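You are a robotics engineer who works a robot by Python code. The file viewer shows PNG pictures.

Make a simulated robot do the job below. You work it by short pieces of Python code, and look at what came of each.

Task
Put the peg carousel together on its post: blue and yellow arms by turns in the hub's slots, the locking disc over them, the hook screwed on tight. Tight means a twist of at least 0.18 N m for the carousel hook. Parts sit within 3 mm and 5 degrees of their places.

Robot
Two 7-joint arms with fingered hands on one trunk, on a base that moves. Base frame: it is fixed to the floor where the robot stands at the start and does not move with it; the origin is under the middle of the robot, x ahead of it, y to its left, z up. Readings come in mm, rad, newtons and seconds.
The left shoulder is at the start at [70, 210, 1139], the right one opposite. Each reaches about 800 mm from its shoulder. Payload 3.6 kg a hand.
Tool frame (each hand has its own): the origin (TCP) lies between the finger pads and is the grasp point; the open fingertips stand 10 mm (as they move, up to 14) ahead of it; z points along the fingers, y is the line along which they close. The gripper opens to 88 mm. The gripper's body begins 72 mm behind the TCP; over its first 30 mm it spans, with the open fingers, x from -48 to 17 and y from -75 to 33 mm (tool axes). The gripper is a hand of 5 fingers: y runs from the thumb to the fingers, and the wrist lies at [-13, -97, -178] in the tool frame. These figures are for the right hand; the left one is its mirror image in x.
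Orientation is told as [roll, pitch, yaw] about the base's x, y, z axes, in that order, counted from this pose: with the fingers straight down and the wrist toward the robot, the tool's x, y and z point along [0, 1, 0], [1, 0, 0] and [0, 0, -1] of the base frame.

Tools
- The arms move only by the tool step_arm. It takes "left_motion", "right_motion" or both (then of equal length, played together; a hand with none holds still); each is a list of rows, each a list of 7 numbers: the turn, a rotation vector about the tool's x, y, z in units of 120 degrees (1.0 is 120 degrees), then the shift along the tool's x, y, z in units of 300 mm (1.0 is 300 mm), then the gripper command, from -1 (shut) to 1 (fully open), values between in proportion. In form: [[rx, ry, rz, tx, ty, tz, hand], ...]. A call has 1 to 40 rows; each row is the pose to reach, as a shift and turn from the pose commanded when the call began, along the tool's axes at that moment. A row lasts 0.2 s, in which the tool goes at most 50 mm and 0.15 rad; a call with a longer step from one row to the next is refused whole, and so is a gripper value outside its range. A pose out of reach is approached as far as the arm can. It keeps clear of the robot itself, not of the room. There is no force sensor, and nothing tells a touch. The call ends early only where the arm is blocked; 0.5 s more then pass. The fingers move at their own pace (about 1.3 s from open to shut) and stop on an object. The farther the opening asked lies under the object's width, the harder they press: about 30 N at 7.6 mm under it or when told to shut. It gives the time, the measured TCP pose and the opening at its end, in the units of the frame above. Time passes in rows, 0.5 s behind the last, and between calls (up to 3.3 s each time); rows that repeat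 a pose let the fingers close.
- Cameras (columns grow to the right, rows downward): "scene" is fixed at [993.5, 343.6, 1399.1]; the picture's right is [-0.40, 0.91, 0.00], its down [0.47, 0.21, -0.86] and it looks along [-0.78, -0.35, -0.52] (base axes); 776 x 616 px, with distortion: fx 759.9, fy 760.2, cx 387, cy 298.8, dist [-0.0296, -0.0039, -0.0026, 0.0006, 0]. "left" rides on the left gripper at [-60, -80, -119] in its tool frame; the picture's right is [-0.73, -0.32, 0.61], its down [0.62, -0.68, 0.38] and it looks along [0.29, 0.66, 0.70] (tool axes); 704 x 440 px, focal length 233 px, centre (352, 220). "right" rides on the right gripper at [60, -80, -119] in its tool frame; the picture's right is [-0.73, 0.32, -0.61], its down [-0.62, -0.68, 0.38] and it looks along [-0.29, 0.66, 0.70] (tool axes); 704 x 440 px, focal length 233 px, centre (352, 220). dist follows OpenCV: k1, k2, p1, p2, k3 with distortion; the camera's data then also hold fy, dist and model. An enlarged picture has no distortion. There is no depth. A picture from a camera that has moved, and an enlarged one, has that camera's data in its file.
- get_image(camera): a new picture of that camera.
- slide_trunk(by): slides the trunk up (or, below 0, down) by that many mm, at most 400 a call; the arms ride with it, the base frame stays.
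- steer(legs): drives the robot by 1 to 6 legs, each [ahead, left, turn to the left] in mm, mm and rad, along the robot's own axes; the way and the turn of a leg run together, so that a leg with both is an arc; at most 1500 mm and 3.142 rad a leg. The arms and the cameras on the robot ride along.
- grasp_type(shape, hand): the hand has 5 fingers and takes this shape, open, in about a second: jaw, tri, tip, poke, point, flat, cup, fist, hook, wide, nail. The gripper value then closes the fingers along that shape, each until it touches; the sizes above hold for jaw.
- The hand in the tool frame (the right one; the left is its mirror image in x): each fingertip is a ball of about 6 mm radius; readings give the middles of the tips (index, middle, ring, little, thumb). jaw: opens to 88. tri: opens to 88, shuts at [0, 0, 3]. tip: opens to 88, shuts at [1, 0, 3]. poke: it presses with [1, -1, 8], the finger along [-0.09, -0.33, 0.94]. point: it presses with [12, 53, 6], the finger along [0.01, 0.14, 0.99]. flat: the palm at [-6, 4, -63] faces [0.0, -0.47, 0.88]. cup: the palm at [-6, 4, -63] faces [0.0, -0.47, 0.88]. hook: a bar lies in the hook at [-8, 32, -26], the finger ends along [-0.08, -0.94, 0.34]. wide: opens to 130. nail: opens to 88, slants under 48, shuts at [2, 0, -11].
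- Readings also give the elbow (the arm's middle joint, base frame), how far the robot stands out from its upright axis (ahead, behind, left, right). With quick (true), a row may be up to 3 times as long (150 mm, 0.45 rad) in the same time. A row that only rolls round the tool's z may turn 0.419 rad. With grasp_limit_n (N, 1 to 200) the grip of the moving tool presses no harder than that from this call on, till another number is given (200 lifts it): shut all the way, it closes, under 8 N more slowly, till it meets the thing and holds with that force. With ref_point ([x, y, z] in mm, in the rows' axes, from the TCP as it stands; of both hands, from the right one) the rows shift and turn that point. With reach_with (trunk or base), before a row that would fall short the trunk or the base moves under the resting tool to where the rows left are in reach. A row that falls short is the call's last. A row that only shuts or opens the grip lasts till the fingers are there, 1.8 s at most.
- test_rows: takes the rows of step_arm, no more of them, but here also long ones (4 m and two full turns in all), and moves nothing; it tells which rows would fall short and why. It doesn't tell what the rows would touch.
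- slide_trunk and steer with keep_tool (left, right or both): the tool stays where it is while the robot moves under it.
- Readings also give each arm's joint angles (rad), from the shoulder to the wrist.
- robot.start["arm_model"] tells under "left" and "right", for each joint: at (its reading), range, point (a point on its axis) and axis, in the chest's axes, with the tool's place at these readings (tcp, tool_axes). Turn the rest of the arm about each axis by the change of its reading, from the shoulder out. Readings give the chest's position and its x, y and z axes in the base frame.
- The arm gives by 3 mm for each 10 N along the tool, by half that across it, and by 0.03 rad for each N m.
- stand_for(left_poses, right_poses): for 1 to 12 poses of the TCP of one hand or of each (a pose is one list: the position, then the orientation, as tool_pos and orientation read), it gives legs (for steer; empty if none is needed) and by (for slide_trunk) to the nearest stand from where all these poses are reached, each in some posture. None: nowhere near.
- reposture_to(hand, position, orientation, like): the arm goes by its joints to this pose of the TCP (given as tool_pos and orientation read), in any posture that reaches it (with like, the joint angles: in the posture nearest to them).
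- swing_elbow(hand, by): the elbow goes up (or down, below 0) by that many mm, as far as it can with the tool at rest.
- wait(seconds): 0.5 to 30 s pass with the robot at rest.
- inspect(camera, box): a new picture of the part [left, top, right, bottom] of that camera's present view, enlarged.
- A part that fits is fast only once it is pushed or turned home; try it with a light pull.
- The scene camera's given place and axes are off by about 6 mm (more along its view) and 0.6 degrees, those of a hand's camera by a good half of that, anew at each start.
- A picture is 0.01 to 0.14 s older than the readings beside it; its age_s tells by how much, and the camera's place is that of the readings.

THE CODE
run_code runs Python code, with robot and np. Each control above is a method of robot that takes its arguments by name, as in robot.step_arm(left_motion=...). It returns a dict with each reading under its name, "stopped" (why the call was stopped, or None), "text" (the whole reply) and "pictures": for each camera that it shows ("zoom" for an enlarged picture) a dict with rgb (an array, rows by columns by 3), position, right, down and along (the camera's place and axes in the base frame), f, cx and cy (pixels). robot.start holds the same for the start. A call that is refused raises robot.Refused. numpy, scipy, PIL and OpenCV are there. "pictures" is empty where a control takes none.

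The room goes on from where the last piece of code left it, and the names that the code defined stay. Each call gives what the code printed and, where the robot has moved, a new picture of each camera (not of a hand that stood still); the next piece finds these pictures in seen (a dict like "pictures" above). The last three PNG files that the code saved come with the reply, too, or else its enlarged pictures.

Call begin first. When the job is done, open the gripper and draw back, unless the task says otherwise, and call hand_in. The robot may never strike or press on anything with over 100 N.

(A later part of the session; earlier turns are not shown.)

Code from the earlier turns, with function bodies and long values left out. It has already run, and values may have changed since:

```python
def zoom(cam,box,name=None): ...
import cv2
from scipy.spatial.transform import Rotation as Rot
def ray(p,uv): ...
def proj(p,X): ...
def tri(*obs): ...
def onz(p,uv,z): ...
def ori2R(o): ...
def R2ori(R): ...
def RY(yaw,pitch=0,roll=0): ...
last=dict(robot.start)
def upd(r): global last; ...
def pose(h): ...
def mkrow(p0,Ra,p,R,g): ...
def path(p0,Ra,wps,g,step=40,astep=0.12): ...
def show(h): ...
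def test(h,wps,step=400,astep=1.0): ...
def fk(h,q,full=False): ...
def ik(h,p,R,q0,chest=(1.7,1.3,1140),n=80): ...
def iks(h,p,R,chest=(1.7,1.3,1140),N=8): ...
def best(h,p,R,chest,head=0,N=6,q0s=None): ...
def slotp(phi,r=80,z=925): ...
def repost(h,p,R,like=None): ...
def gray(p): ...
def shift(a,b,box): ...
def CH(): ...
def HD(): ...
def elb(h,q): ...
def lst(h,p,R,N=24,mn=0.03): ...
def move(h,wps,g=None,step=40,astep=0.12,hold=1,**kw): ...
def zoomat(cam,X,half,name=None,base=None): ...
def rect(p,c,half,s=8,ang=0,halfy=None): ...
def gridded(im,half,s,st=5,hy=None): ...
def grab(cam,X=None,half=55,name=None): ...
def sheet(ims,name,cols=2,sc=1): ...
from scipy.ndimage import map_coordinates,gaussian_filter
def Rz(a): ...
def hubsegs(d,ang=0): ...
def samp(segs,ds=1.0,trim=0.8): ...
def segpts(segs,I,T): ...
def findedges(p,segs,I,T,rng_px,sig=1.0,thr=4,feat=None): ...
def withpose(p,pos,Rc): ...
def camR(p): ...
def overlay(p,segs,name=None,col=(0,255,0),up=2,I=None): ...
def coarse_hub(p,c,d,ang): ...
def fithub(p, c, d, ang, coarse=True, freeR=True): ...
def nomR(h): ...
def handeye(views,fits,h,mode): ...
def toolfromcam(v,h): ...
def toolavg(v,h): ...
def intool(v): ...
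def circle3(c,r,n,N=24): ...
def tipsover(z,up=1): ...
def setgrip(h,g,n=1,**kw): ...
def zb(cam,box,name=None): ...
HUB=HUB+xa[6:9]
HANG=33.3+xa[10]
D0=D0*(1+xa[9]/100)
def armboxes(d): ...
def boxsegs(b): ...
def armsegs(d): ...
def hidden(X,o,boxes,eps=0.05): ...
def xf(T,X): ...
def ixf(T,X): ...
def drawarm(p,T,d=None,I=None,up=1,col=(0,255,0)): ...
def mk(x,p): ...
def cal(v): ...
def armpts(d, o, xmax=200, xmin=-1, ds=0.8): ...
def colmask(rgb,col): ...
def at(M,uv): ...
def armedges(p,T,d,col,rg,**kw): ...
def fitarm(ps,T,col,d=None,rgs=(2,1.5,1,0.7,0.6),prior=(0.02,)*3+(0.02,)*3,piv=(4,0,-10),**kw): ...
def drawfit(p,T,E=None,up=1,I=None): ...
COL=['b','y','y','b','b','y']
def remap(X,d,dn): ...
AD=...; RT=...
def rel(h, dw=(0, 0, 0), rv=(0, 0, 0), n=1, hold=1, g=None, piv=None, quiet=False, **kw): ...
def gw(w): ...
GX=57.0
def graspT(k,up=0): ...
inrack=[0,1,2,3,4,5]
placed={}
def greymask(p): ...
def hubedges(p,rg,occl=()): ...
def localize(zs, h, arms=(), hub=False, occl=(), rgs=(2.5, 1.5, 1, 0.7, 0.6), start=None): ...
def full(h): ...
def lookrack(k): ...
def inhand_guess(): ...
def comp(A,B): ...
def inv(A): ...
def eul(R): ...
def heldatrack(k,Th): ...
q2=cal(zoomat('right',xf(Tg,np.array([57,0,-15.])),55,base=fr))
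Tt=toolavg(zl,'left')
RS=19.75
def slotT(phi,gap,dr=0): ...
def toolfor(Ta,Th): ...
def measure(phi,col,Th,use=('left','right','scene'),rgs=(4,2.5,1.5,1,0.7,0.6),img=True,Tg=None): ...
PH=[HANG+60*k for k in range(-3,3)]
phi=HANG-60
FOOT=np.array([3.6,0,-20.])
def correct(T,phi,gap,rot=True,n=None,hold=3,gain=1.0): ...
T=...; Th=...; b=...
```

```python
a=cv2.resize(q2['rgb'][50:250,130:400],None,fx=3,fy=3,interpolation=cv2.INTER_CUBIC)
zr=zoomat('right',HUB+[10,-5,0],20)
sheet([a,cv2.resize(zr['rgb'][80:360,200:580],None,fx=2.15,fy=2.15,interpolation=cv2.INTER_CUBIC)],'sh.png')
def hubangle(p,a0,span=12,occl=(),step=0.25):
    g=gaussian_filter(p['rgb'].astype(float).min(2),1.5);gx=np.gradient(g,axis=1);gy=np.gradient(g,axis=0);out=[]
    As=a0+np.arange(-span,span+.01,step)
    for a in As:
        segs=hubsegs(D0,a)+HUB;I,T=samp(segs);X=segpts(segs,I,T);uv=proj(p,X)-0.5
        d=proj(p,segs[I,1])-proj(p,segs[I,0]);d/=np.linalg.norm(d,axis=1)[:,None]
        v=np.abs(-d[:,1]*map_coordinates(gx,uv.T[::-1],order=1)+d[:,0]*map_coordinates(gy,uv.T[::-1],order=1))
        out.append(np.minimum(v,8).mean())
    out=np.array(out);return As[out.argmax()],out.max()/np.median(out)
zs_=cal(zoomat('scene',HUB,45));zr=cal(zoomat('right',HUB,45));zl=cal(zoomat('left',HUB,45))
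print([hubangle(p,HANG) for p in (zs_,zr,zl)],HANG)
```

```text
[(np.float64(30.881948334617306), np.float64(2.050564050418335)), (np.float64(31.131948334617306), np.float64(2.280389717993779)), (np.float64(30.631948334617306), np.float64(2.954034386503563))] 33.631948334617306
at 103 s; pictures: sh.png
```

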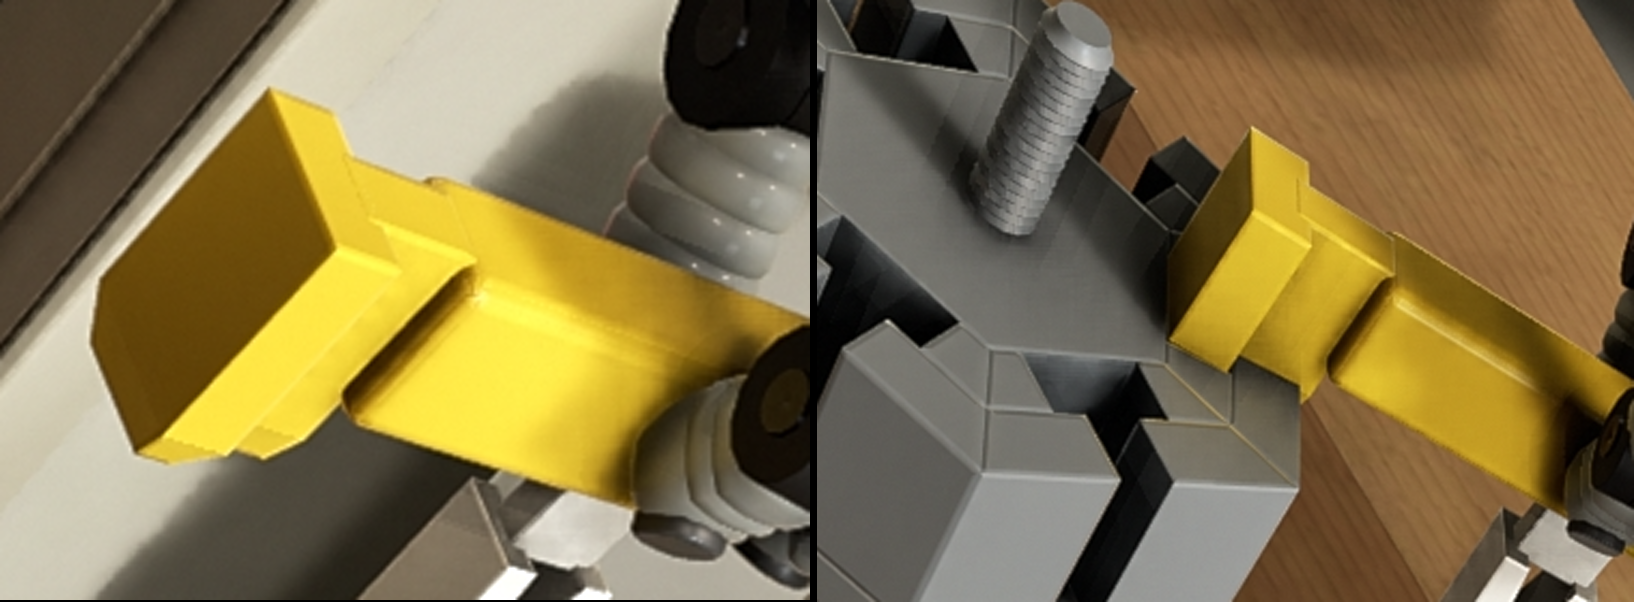

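```python
slots={}  # slot index -> colour; slot k points along HANG+60k
def placedarms(): return [(slotT(HANG+60*k,-20),c) for k,c in slots.items()]
def trackhub(ps,span=12):
    global HANG
    a=[hubangle(p,HANG,span) for p in ps];w=np.array([max(x[1]-1.2,1e-3)**2 for x in a]);A=np.array([x[0] for x in a])
    m=A[w.argmax()];k=np.abs(A-m)<1.2;HANG=float((A*w)[k].sum()/w[k].sum());return [(round(float(x),2),round(float(y),1)) for x,y in a]
def measure(k,col,Th,use=('left','right','scene'),rgs=(5,3,2,1.2,0.8,0.6),img=True,Tg=None,verb=False):
    h='left';f=full(h)
    Tg0=Tg or comp(pose(h),Th);tx=xf(Tg0,np.array([10,0,-15.]))
    zs=[zoomat(h,(tx+HUB)/2,42,base=f),zoomat(h,xf(Tg0,np.array([22,0,-10.])),30,base=f)]
    hp=[cal(zs[0])]
    if 'right' in use: zr=[zoomat('right',(tx+HUB)/2,40)];hp.append(cal(zr[0]))
    if 'scene' in use: qs=cal(zoomat('scene',xf(Tg0,np.array([35,0,-15.])),55));hp.append(qs)
    ha=trackhub(hp);arms=placedarms();phi=HANG+60*k
    Tt,cs,iL=localize(zs[:1],h,[],hub=True,occl=[Tg0]+[a[0] for a in arms])
    cs=[withpose(z,cs[0]['position'],camR(cs[0])) for z in zs]
    Tg=Tg or comp(Tt,Th);ps=[cs[1]];iR={}
    if 'right' in use:
        _,cr,iR=localize(zr,'right',[],hub=True,occl=[Tg]+[a[0] for a in arms],rgs=(3,2,1.2,0.8,0.6));ps.append(cr[0])
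    if 'scene' in use: ps.append(qs)
    T,info=fitarm(ps,Tg,col,rgs=rgs)
    D=comp(inv(slotT(phi,0)),T);b=xf(D,FOOT)-FOOT
    Th2=comp(inv(Tt),T);Dh=comp(inv(inhand_guess()),Th2)
    if verb or iL['med']>0.1 or iR.get('med',0)>0.12: print('  ',ha,iL,iR)
    print(' hub %.2f foot(rad,tan,gap)'%HANG,b,'rpy',eul(D[1]),info['n'],info['med'],'| in hand',Dh[0],eul(Dh[1]),'w',last['left_gripper_width'])
    if img:
        ims=[]
        for p,E in zip(ps,info['Es']):
            I=overlay(p,hubsegs(D0,HANG)+HUB,up=1,col=(0,255,255));ims.append(drawfit(p,T,E,I=I))
        ims.append(overlay(cs[0],hubsegs(D0,HANG)+HUB,up=1,col=(0,255,255)))
        sheet(ims,'sh.png')
    return T,Th2,b,D
K=-1
T,Th,b,D=measure(K,'y',Th,img=False,verb=True)
correct(T,HANG+60*K,0,n=4)
T,Th,b,D=measure(K,'y',Th,verb=True)
```

```text
[(30.63, 3.1), (31.13, 2.3), (30.88, 2.2)] {'n': 266, 'med': 0.071, 'dp': array([-0.09,  0.06, -0.19]), 'dr': array([-0.05,  0.06,  0.01])} {'n': 306, 'med': 0.093, 'dp': array([0.48, 0.37, 0.17]), 'dr': array([-0.04,  0.01,  0.03])}
 hub 30.78 foot(rad,tan,gap) [-0.39 -0.38 -0.23] rpy [-0.43  4.36  1.26] [97, 155, 98] 0.087 | in hand [0.58 1.27 5.4 ] [ 1.97  4.91 -1.4 ] w 4.8
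   [(30.78, 2.6), (31.28, 2.3), (31.03, 2.0)] {'n': 270, 'med': 0.048, 'dp': array([ 0.31, -0.66, -0.66]), 'dr': array([-0.01,  0.03, -0.  ])} {'n': 303, 'med': 0.098, 'dp': array([0.31, 0.  , 0.23]), 'dr': array([-0.03, -0.01,  0.06])}
 hub 30.97 foot(rad,tan,gap) [ 0.21 -0.32 -4.28] rpy [ 0.03 -3.84  0.35] [104, 100, 127] 0.1 | in hand [-0.83  1.13  1.45] [ 1.99  0.73 -1.05] w 4.5
at 105 s; pictures: scene, left, sh.png
```

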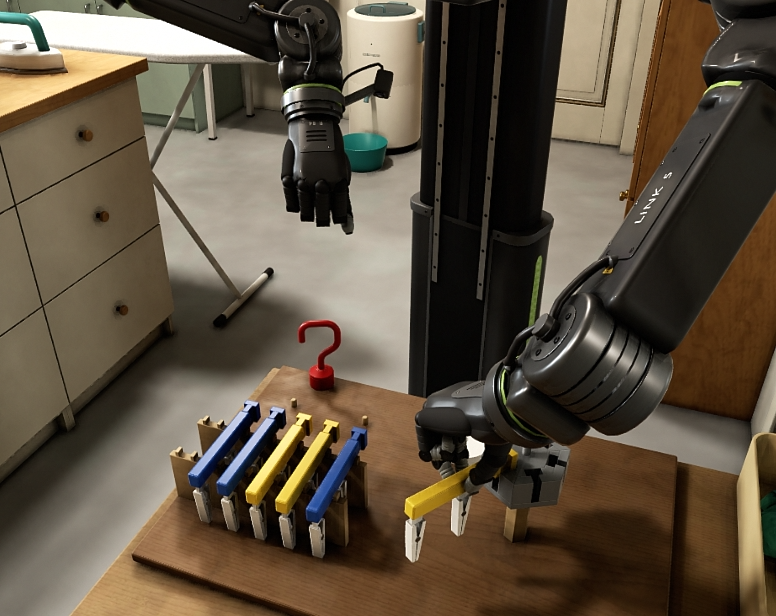

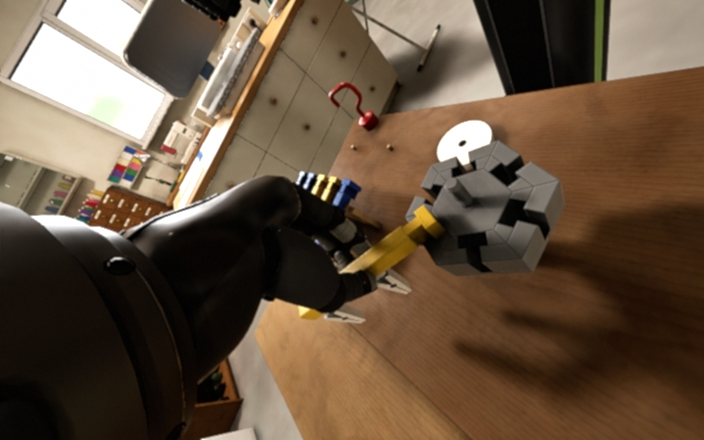

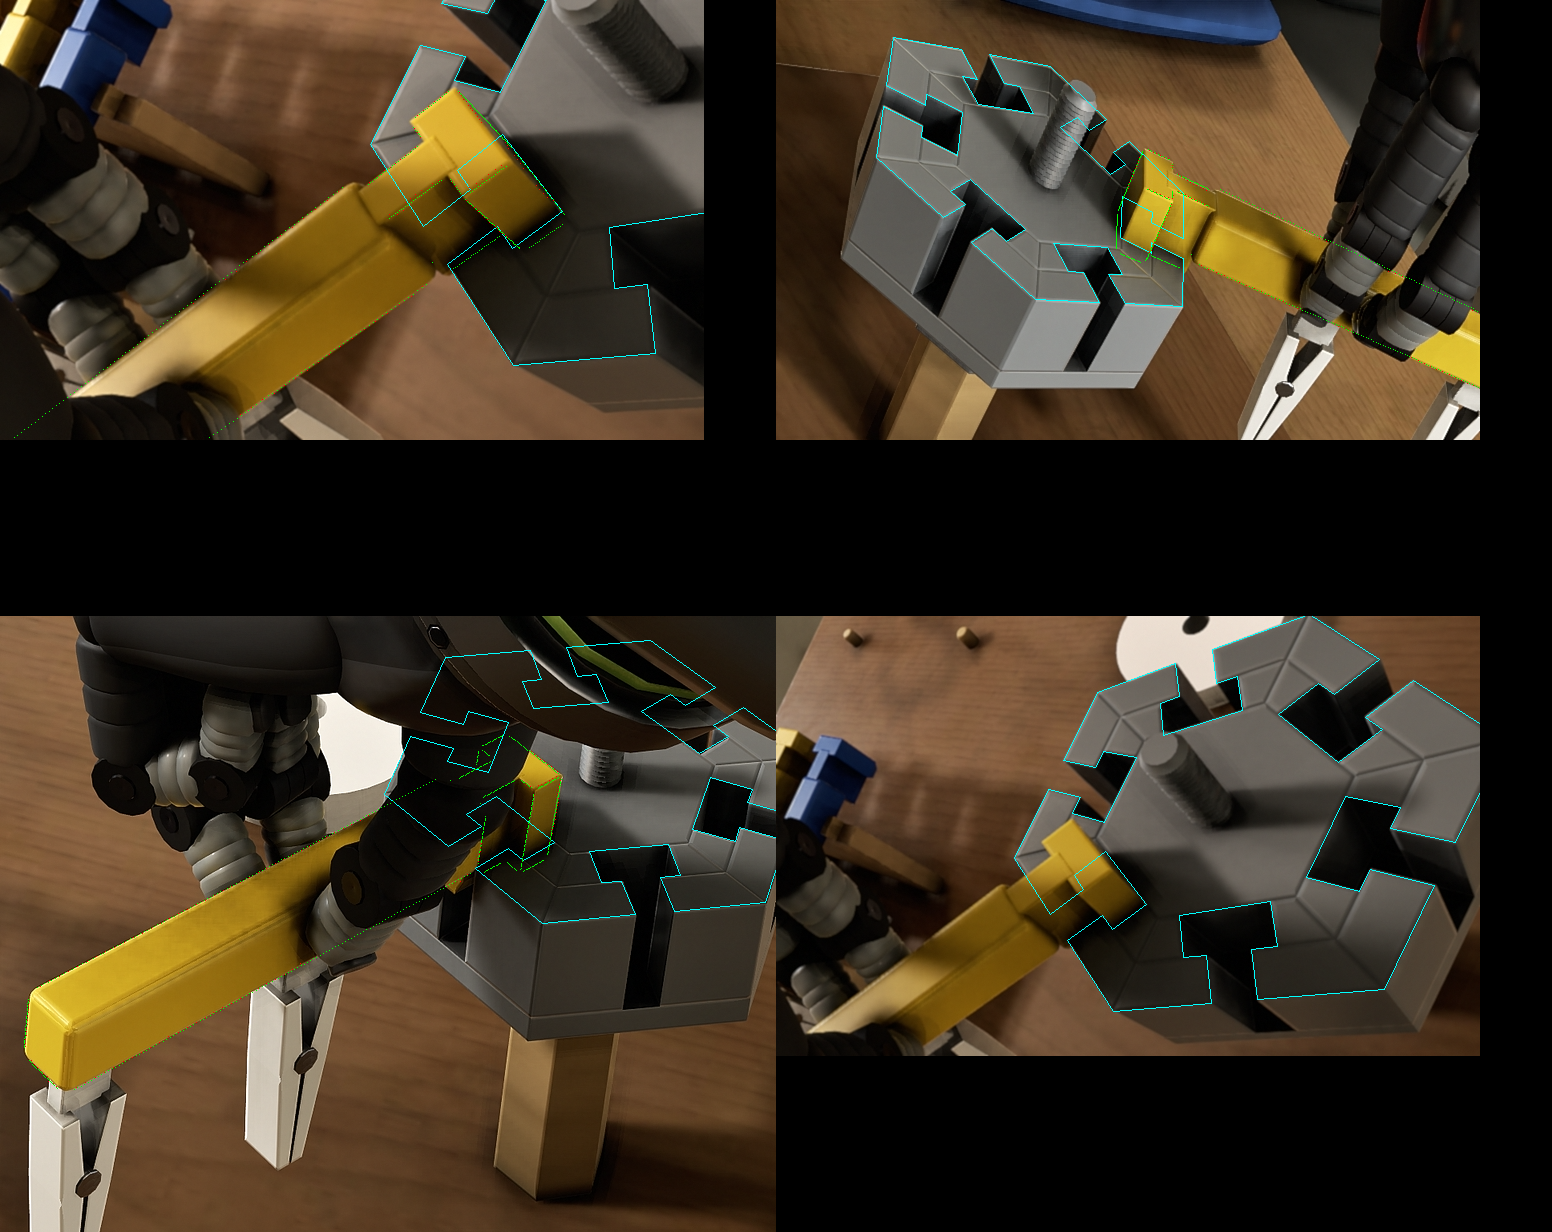

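```python
_armedges=armedges
def hubhidden(Xw,o):
    h=np.zeros(len(Xw),bool);a=D0[2];t=a*np.tan(np.pi/6)
    for k in range(3):
        Tb=(HUB,Rz(HANG+60*k));h|=hidden(ixf(Tb,Xw),ixf(Tb,o),[((-a,-t,-29),(a,t,-0.3))])
    return h
def armedges(p,T,d,col,rg,**kw):
    X,N,m,n,ok,wt=_armedges(p,T,d,col,rg,**kw);Xw=xf(T,X)
    if np.linalg.norm(T[0]-HUB)<120:
        ok=ok&~hubhidden(Xw,p['position'])
        for Ta,c in placedarms():
            if np.linalg.norm(Ta[0]-T[0])>8: ok&=~hidden(ixf(Ta,Xw),ixf(Ta,p['position']),armboxes(AD),-1)
    return X,N,m,n,ok,wt
correct(T,HANG+60*K,-5,n=4)
T,Th,b,D=measure(K,'y',Th,img=False)
if abs(eul(D[1])[1])<1.5 and b[2]<-3.5:
    correct(T,HANG+60*K,-12,n=4,rot=False,gain=0.5)
    T,Th,b,D=measure(K,'y',Th)
```

```text
hub 30.81 foot(rad,tan,gap) [-0.27 -0.5  -4.65] rpy [-0.79  0.01  0.49] [88, 121, 103] 0.066 | in hand [-0.85  1.18  1.36] [ 1.04  0.77 -1.05] w 4.5
 hub 30.82 foot(rad,tan,gap) [ -0.34  -0.56 -11.59] rpy [-0.47  0.27  0.48] [84, 102, 89] 0.069 | in hand [-0.76  1.07  1.64] [ 1.39  1.04 -1.02] w 4.5
at 108 s; pictures: scene, left, sh.png
```

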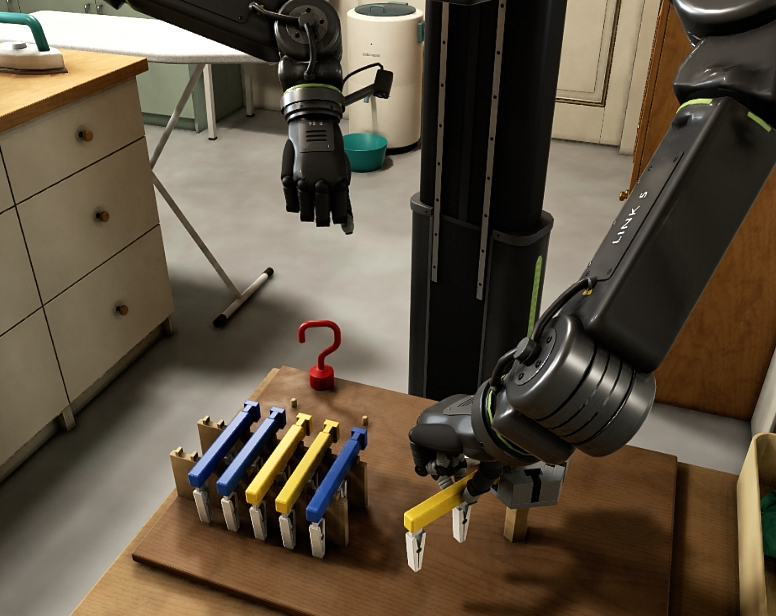

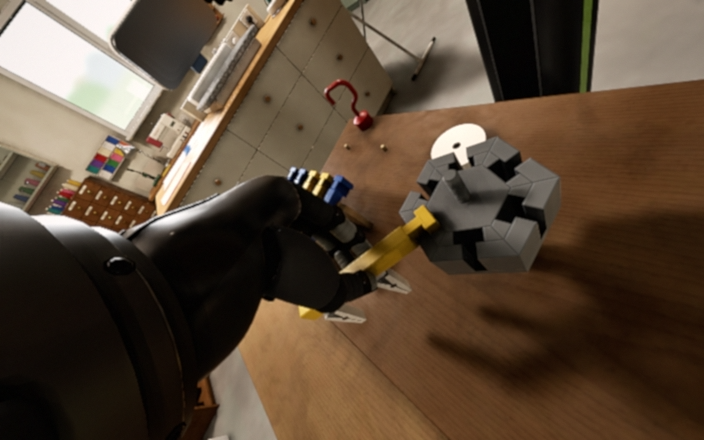

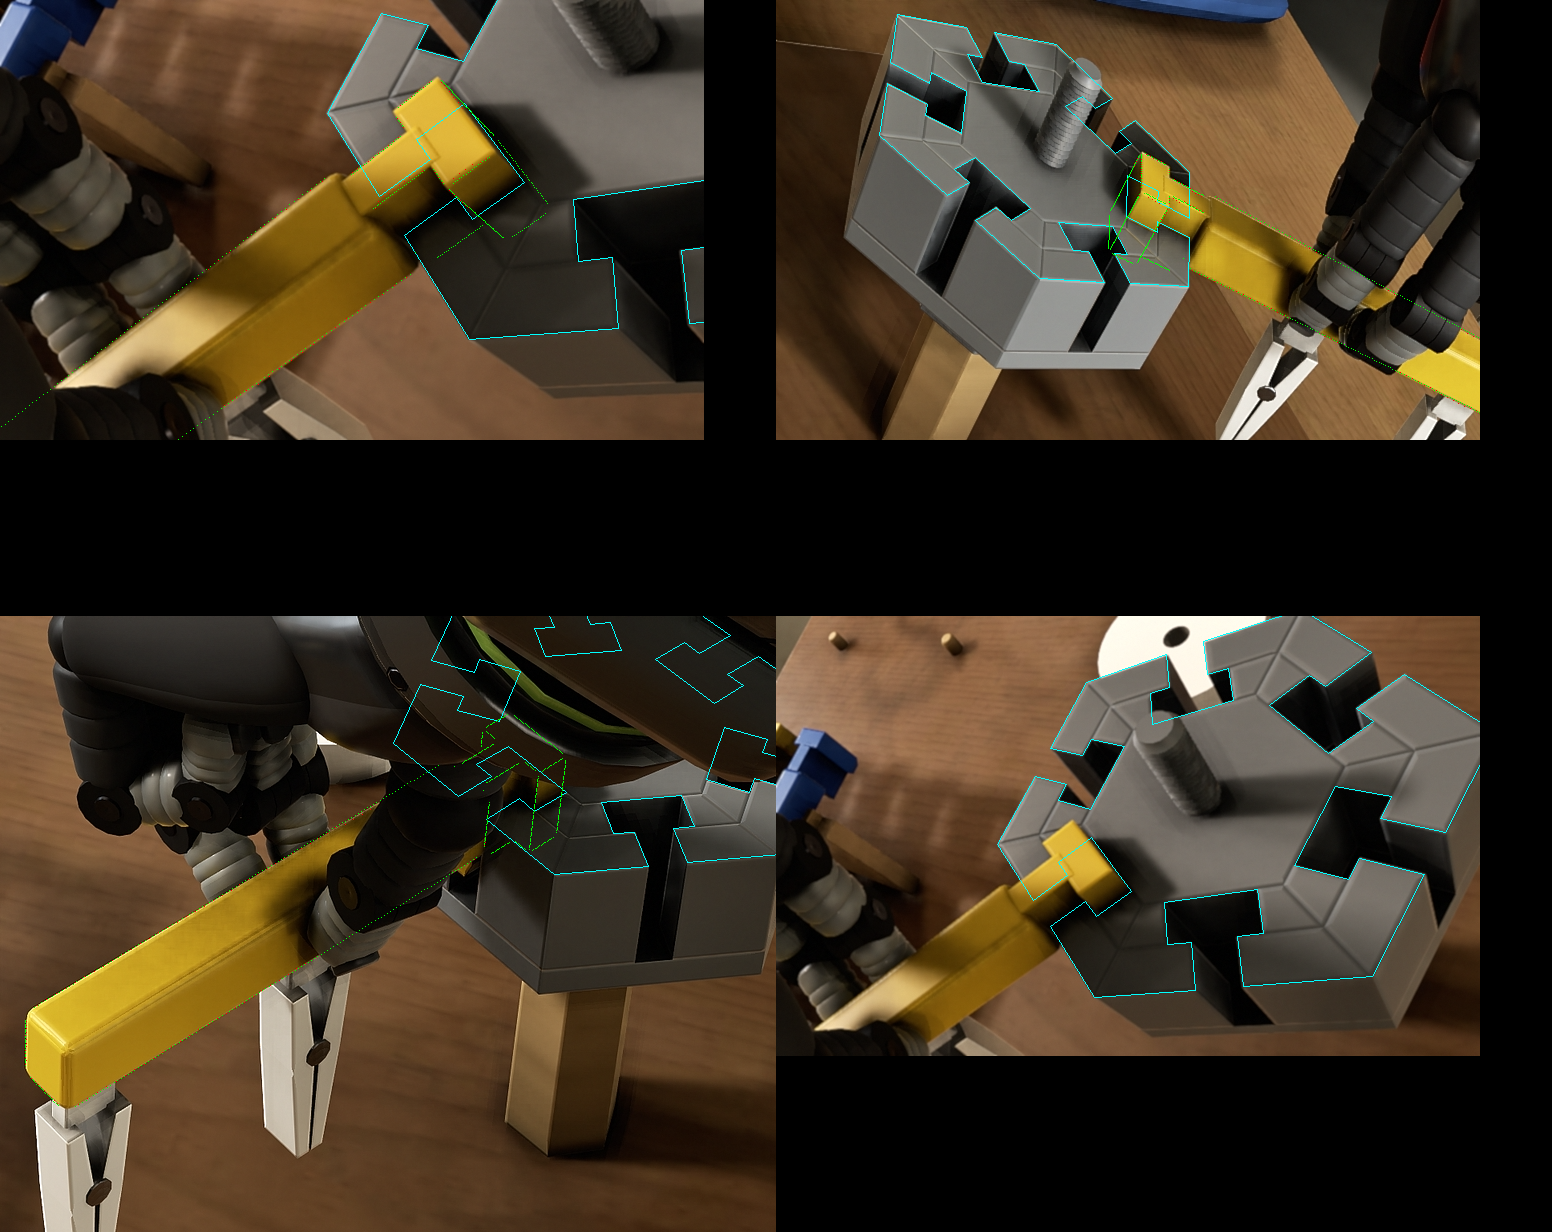

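```python
correct(T,HANG+60*K,-20.3,n=5,rot=False,gain=0.5)
T,Th,b,D=measure(K,'y',Th)
```

```text
hub 30.98 foot(rad,tan,gap) [ -0.55  -0.   -20.39] rpy [-0.88  1.03  0.31] [29, 52, 86] 0.042 | in hand [-0.94  0.82  1.97] [ 0.99  1.79 -1.06] w 4.0
at 109 s; pictures: scene, left, sh.png
```

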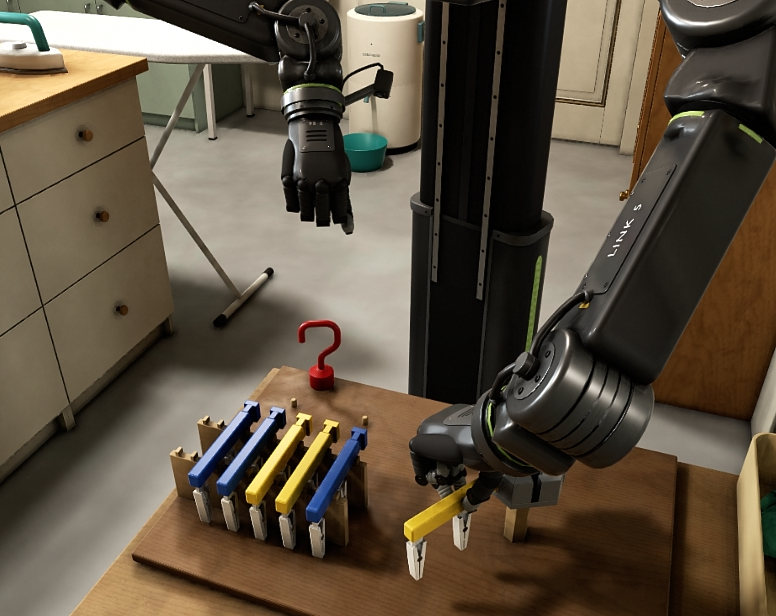

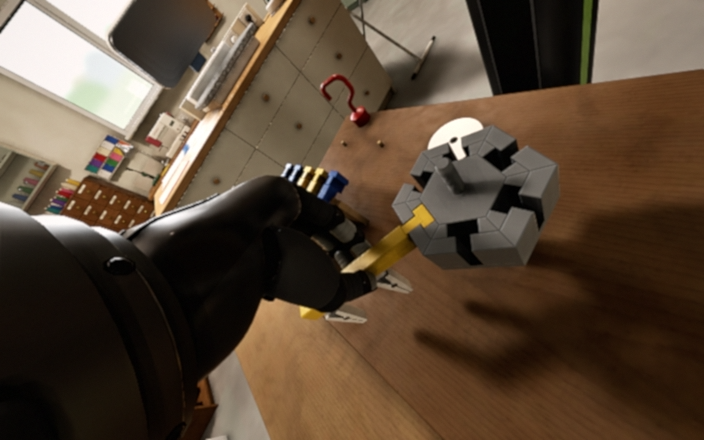

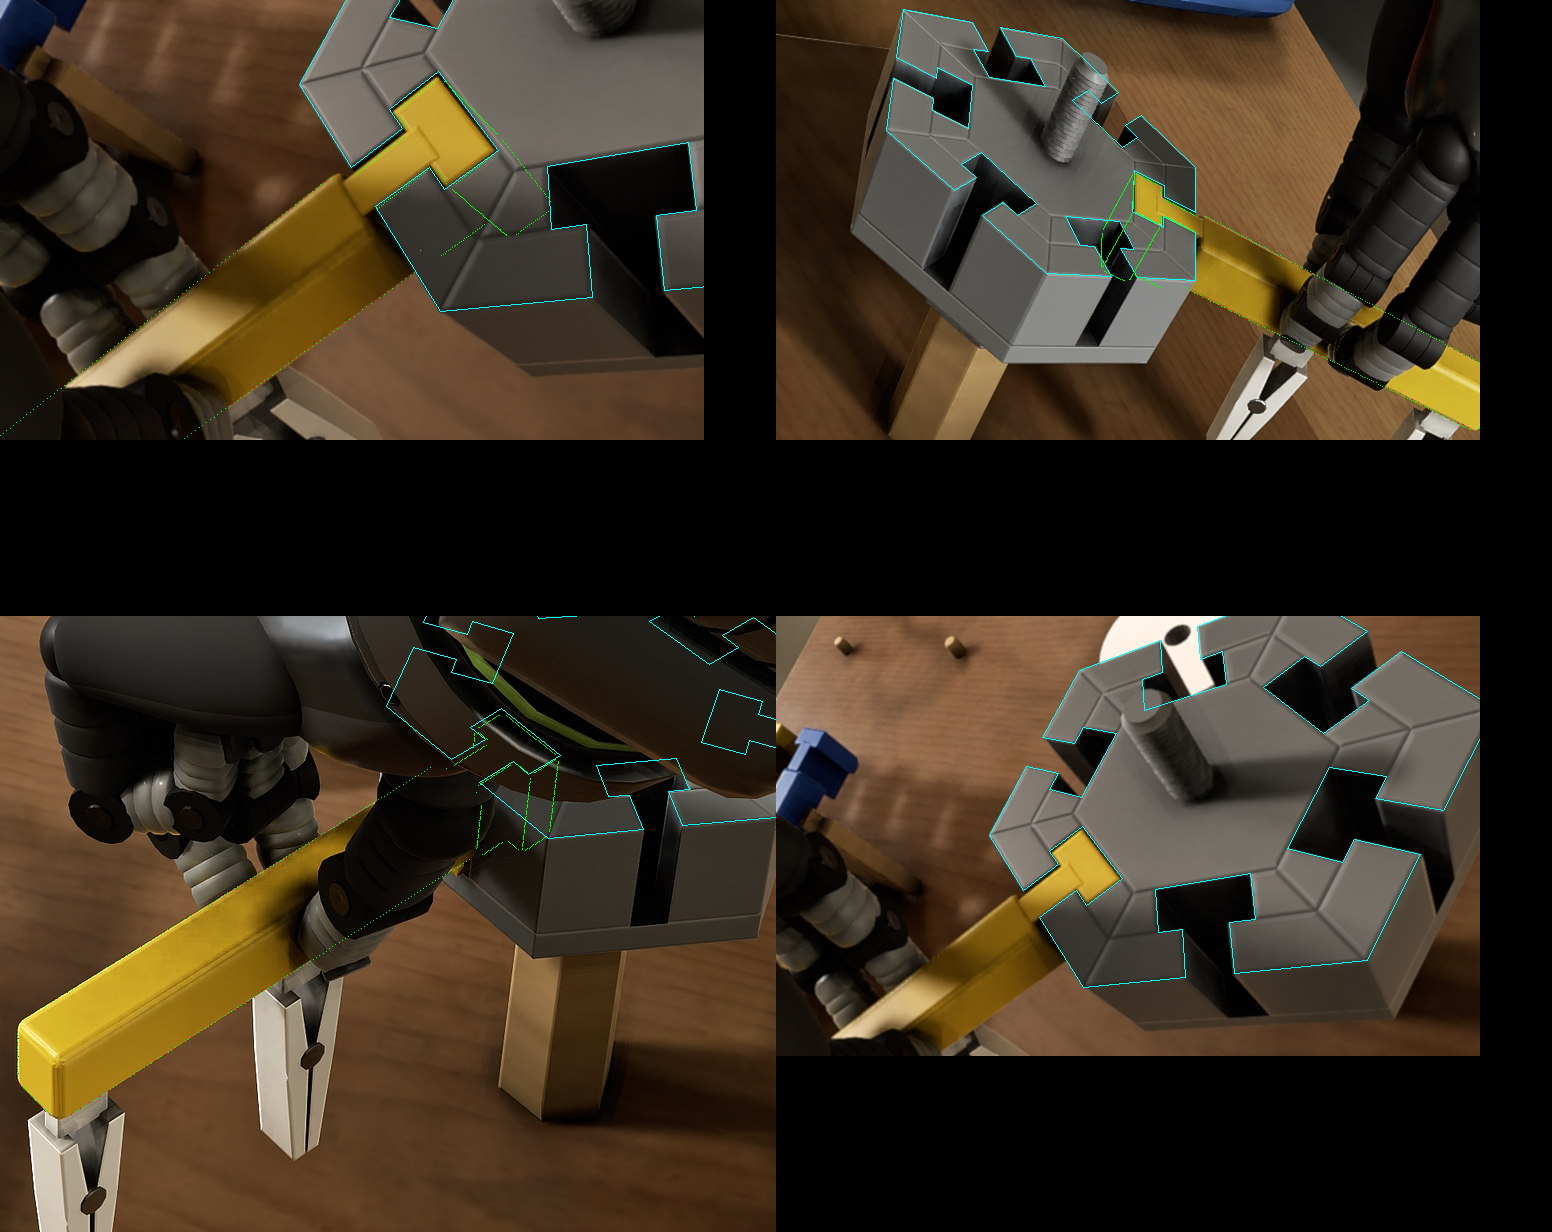

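```python
def arcwps(h,ang,step=5,c=None):
    p0,Ra=pose(h);c=HUB if c is None else c;n=max(1,int(np.ceil(abs(ang)/step)))
    return [(c+Rz(ang*i/n)@(p0-c),Rz(ang*i/n)@Ra) for i in range(1,n+1)]
for ang in (60,90,120,150,-30,-60):
    r=test('left',arcwps('left',ang),40,0.12);print(ang,r['text'].split('\n')[0])
```

```text
60 every row is in reach
90 every row is in reach
120 every row is in reach
150 every row is in reach
-30 every row is in reach
-60 every row is in reach
at 109 s; pictures: scene
```

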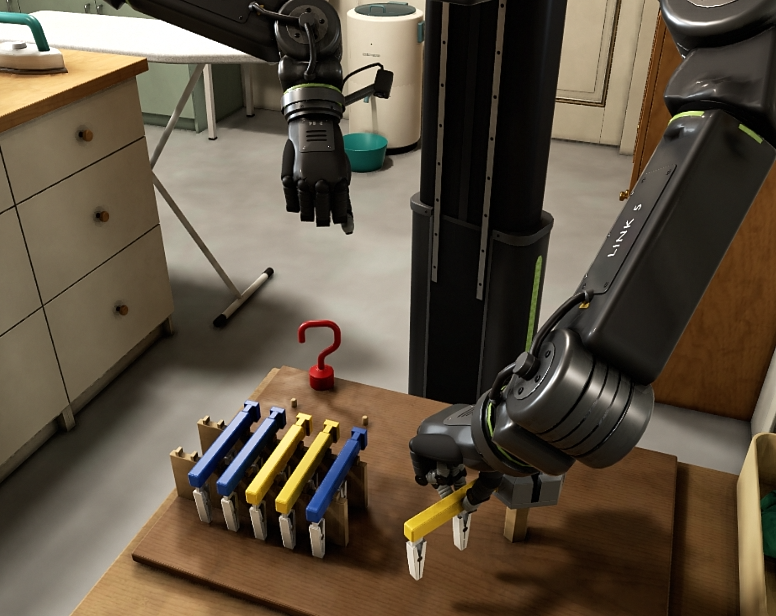

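```python
def release_and_check(k,col):
    setgrip('left',gw(26),3)
    rel('left',(0,0,30),n=4,hold=2,quiet=True)
    r=measure(k,col,Th,Tg=slotT(HANG+60*k,-20));slots[k]=col;return r
_=release_and_check(K,'y')
```

```text
left [547.9 216.  917.5] [   0.74   -1.78 -117.74] w 25.8 q [ 1.13  0.87 -1.93  0.96 -0.61  1.09  0.95] el [ 382.6  344.1 1284.9] t 111.1
  tips [[-7.1, 18.7, 3.6], [7.0, 18.9, 4.3], [21.1, -6.0, -46.8], [30.4, -7.8, -53.2], [0.2, -20.4, 3.0]]
 hub 31.23 foot(rad,tan,gap) [ -0.52   0.19 -19.6 ] rpy [-0.26  3.19  0.13] [41, 102, 122] 0.068 | in hand [ -0.41   2.34 -26.42] [ 1.62  4.07 -0.64] w 25.7
at 112 s; pictures: scene, left, sh.png
```

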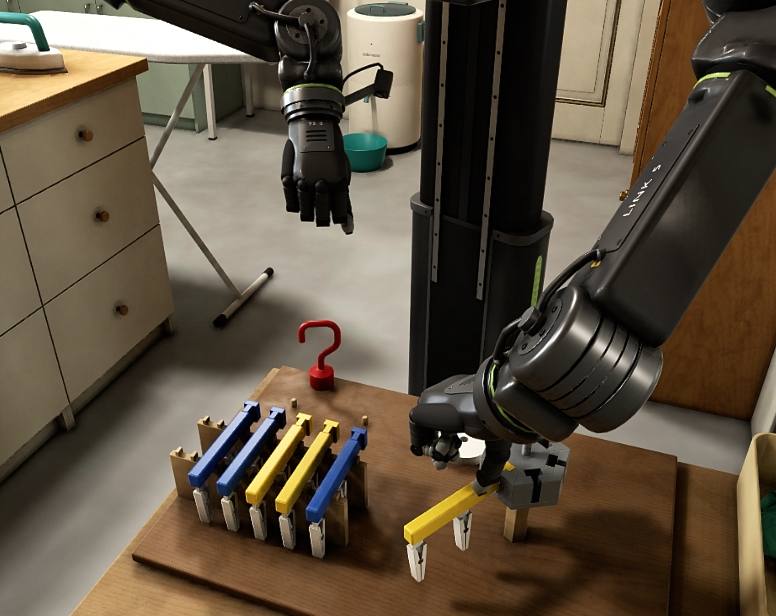

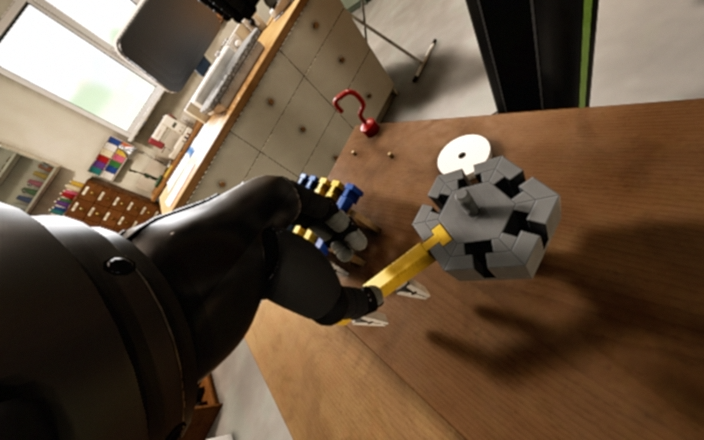

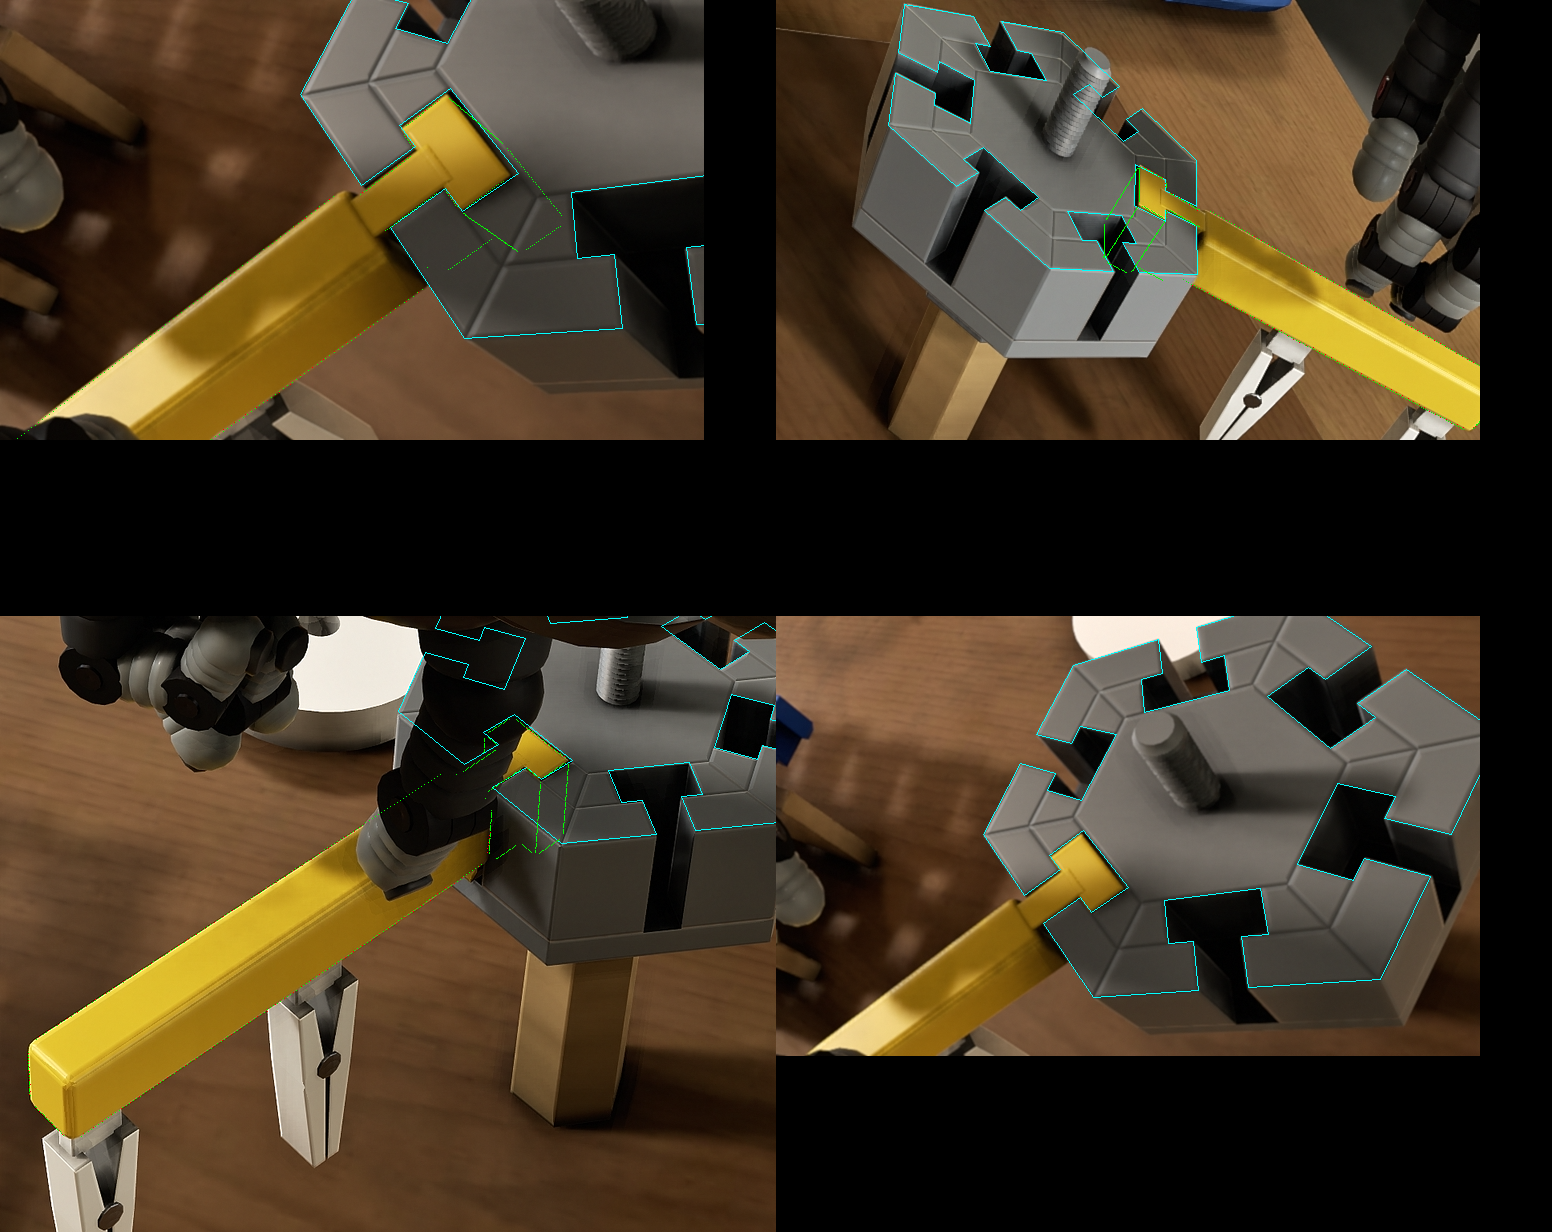

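```python
def lookrack(k,img=True):
    h='left';f=full(h)
    zs=[zoomat(h,xf(RT[k],np.array([30,0,-8.])),33,base=f)]
    zs.append(zoomat(h,xf(RT[max(k-2,0)],np.array([50,15 if k==1 else 0,-8.])),70 if k>0 else 50,base=f))
    Tt,cs,info=localize(zs,h,[(RT[j],COL[j]) for j in inrack])
    g=xf(RT[k],np.array([GX,0,0]));rv=np.degrees(Rot.from_matrix(RY(3.7-90)@Tt[1].T).as_rotvec())
    print('grasp top minus TCP',g-Tt[0],'turn needed',rv,info)
    if img:
        q=cal(zoomat('scene',graspT(k,10)[0],45));I=None
        for j in inrack: I=drawfit(q,RT[j],I=I)
        ims=[I]
        for c in cs:
            I=None
            for j in inrack: I=drawfit(c,RT[j],I=I)
            ims.append(I)
        sheet(ims,'sh.png')
    return g-Tt[0],rv
def approach(k):
    p,R=pose('left');up=np.array([p[0],p[1],max(p[2],985)])
    move('left',[(up,R)],hold=0)
    move('left',[graspT(k,95),graspT(k,50)],g=gw(15.5),hold=1)
    move('left',[graspT(k,22)],step=15,hold=3)
    d,rv_=lookrack(k,False);assert np.abs(d[:2]).max()<6
    rel('left',(d[0],d[1],0),rv_,hold=1,quiet=True)
    rel('left',(0,0,d[2]+10),n=3,hold=2,quiet=True)
    d,rv_=lookrack(k,False);assert np.abs(d[:2]).max()<2
    rel('left',(d[0]*.7,d[1]*.7,0),hold=0,quiet=True)
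    rel('left',(0,0,d[2]-3.2),n=5,hold=2)
    return lookrack(k)
d,rv_=approach(4)
```

```text
left [545.8 213.3 985.5] [   0.8    -1.78 -117.74] w 25.7 q [ 1.31  1.01 -1.98  1.21 -0.69  1.09  1.11] el [ 376.2  378.2 1331.1] t 113.2
left [541.4 -29.8 936.6] [ -0.06  -0.23 -86.46] w 14.3 q [ 1.36  0.54 -2.2   1.36 -0.79  0.28  2.05] el [ 432.7  247.9 1317.7] t 115.5
left [541.2 -28.4 909.8] [  0.23   0.06 -86.52] w 14.3 q [ 1.26  0.52 -2.15  1.26 -0.78  0.29  1.97] el [ 427.8  244.6 1293.7] t 116.6
grasp top minus TCP [ -0.41  -1.83 -19.4 ] turn needed [0.09 0.29 0.17] {'n': 894, 'med': 0.077, 'dp': array([-0.18,  0.5 , -0.01]), 'dr': array([-0.14, -0.03,  0.04])}
grasp top minus TCP [  0.23   0.01 -11.17] turn needed [-0.27  0.11 -0.31] {'n': 883, 'med': 0.079, 'dp': array([-0.11,  0.33, -0.09]), 'dr': array([-0.16, -0.06,  0.01])}
left [539.9 -30.4 885.2] [  0.11   0.46 -86.  ] w 14.3 q [ 1.19  0.48 -2.1   1.17 -0.77  0.31  1.93] el [ 419.7  234.5 1271.2] t 120.1
grasp top minus TCP [0.14 0.08 3.89] turn needed [-0.28  0.17 -0.36] {'n': 838, 'med': 0.078, 'dp': array([0.21, 1.22, 0.55]), 'dr': array([-0.16, -0.08,  0.03])}
at 120 s; pictures: scene, left, sh.png
```

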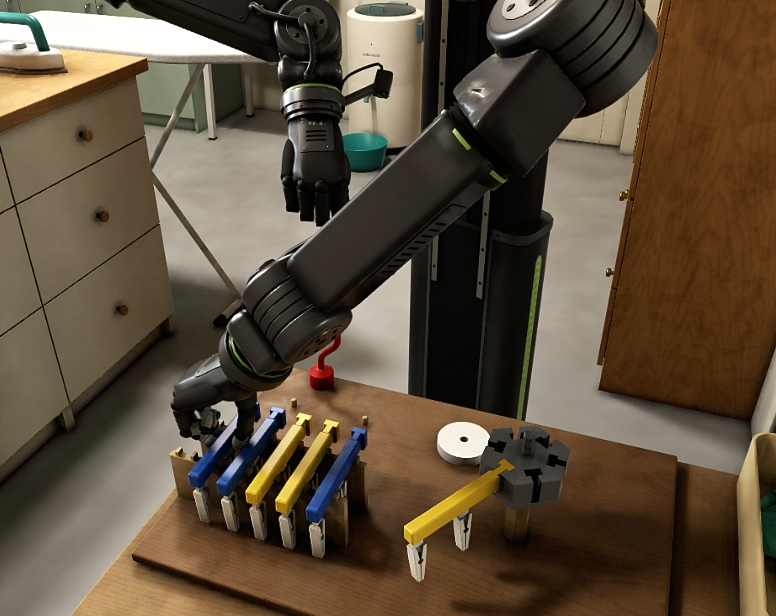

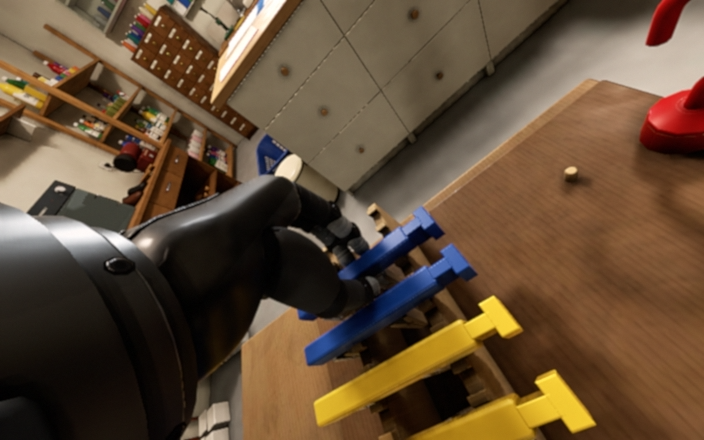

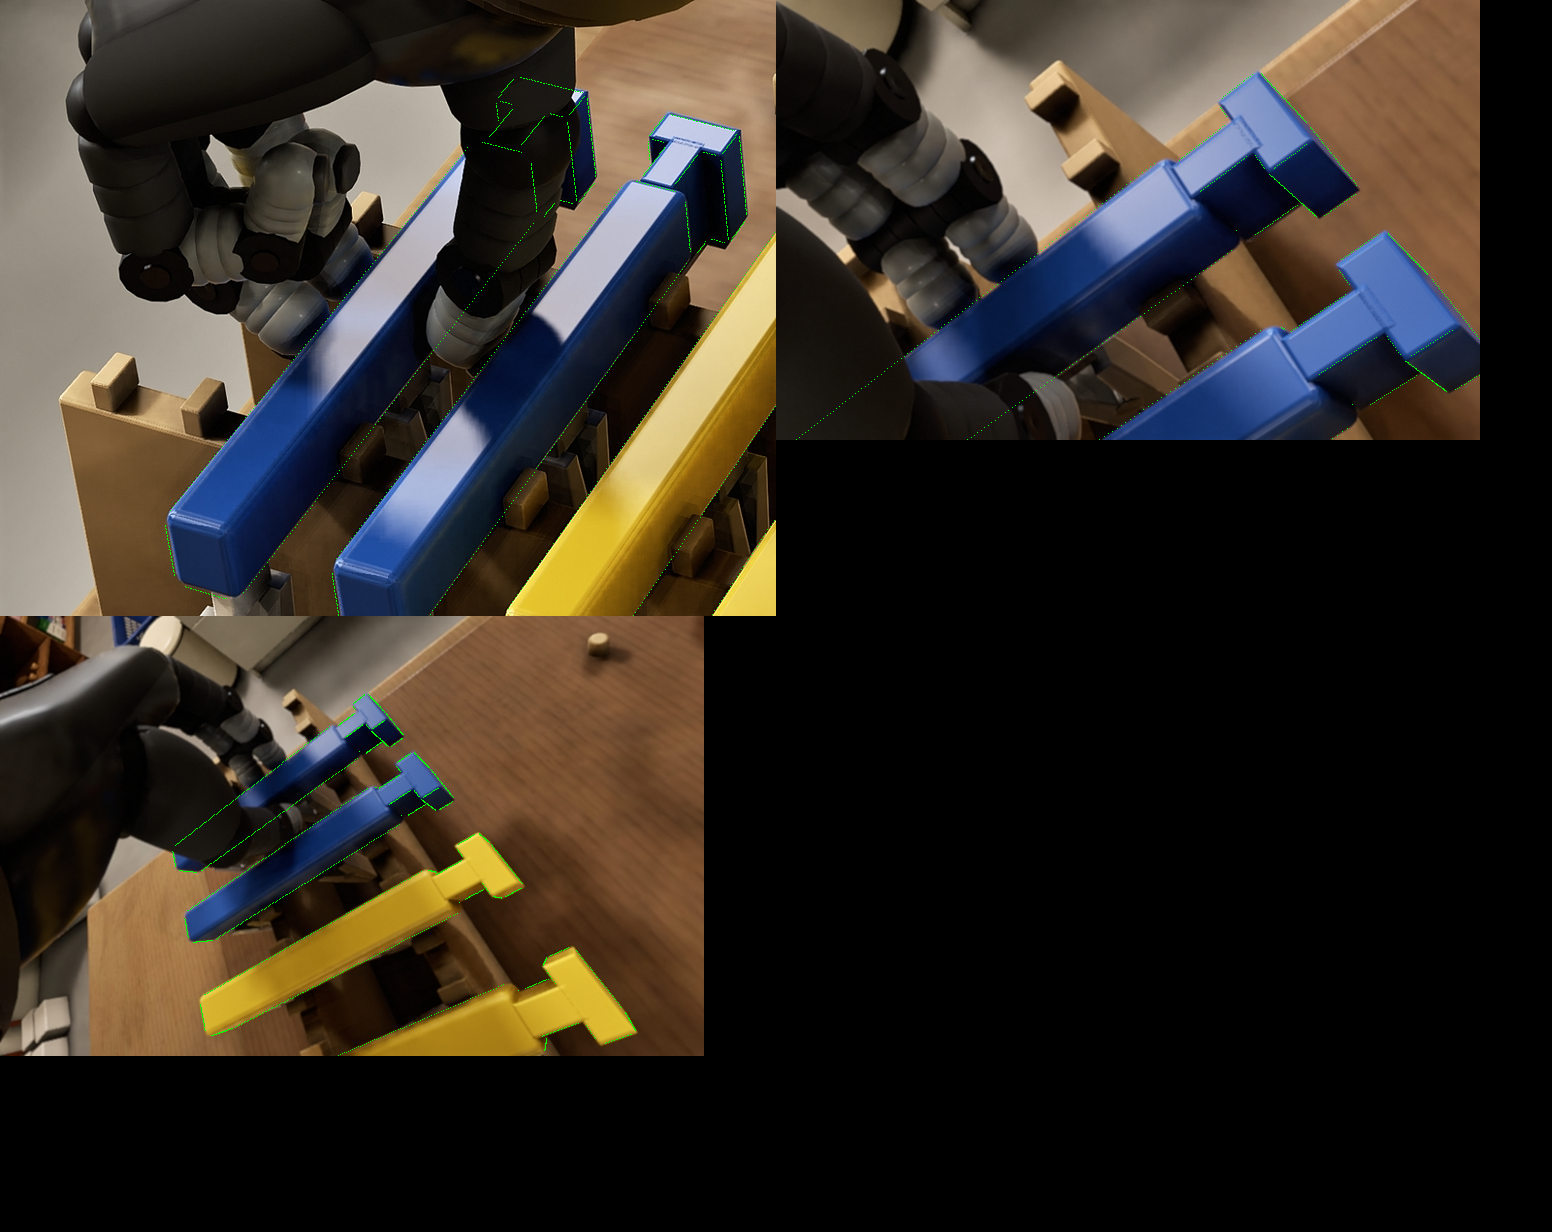

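```python
setgrip('left',gw(6.5),5,grasp_limit_n=200)
rel('left',(0,0,12),n=4,hold=2)
inrack.remove(4)
Th=heldatrack(4,inhand_guess())
for i in range(3):
    upd(robot.wait(seconds=1.5));Th=heldatrack(4,Th)
```

```text
left [539.8 -30.5 885.2] [  0.11   0.46 -86.  ] w 8.5 q [ 1.19  0.48 -2.1   1.17 -0.77  0.31  1.93] el [ 419.7  234.5 1271.2] t 122.1
  tips [[-7.4, 9.6, 2.4], [7.0, 10.2, 3.3], [21.4, -5.6, -53.8], [30.8, -5.2, -58.4], [0.2, -9.6, 2.0]]
left [540.6 -30.1 898. ] [  0.11   0.46 -86.  ] w 8.4 q [ 1.23  0.5  -2.13  1.22 -0.77  0.3   1.96] el [ 423.3  238.8 1284.1] t 123.9
{'n': 547, 'med': 0.076, 'dp': array([-0.01,  1.08,  0.46]), 'dr': array([-0.12, -0.07,  0.05])}
in hand vs nominal [ 0.48 -1.11  1.96] [ 0.52 -0.08  1.15] [120, 121] 0.084 width 8.4
{'n': 530, 'med': 0.072, 'dp': array([-0.11,  1.13,  0.41]), 'dr': array([-0.13, -0.06,  0.05])}
in hand vs nominal [0.34 0.5  2.13] [-0.06  0.39 -0.59] [127, 120] 0.073 width 7.5
{'n': 550, 'med': 0.073, 'dp': array([-0.1 ,  1.14,  0.4 ]), 'dr': array([-0.13, -0.05,  0.06])}
in hand vs nominal [ 0.81 -0.25  3.04] [-0.01  0.82  0.39] [114, 119] 0.075 width 9.2
{'n': 544, 'med': 0.073, 'dp': array([-0.1 ,  1.13,  0.45]), 'dr': array([-0.13, -0.06,  0.05])}
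in hand vs nominal [ 0.64 -0.89  1.2 ] [ 0.84 -0.88  1.02] [131, 119] 0.075 width 8.7
at 128 s; pictures: scene, left, sh.png
```

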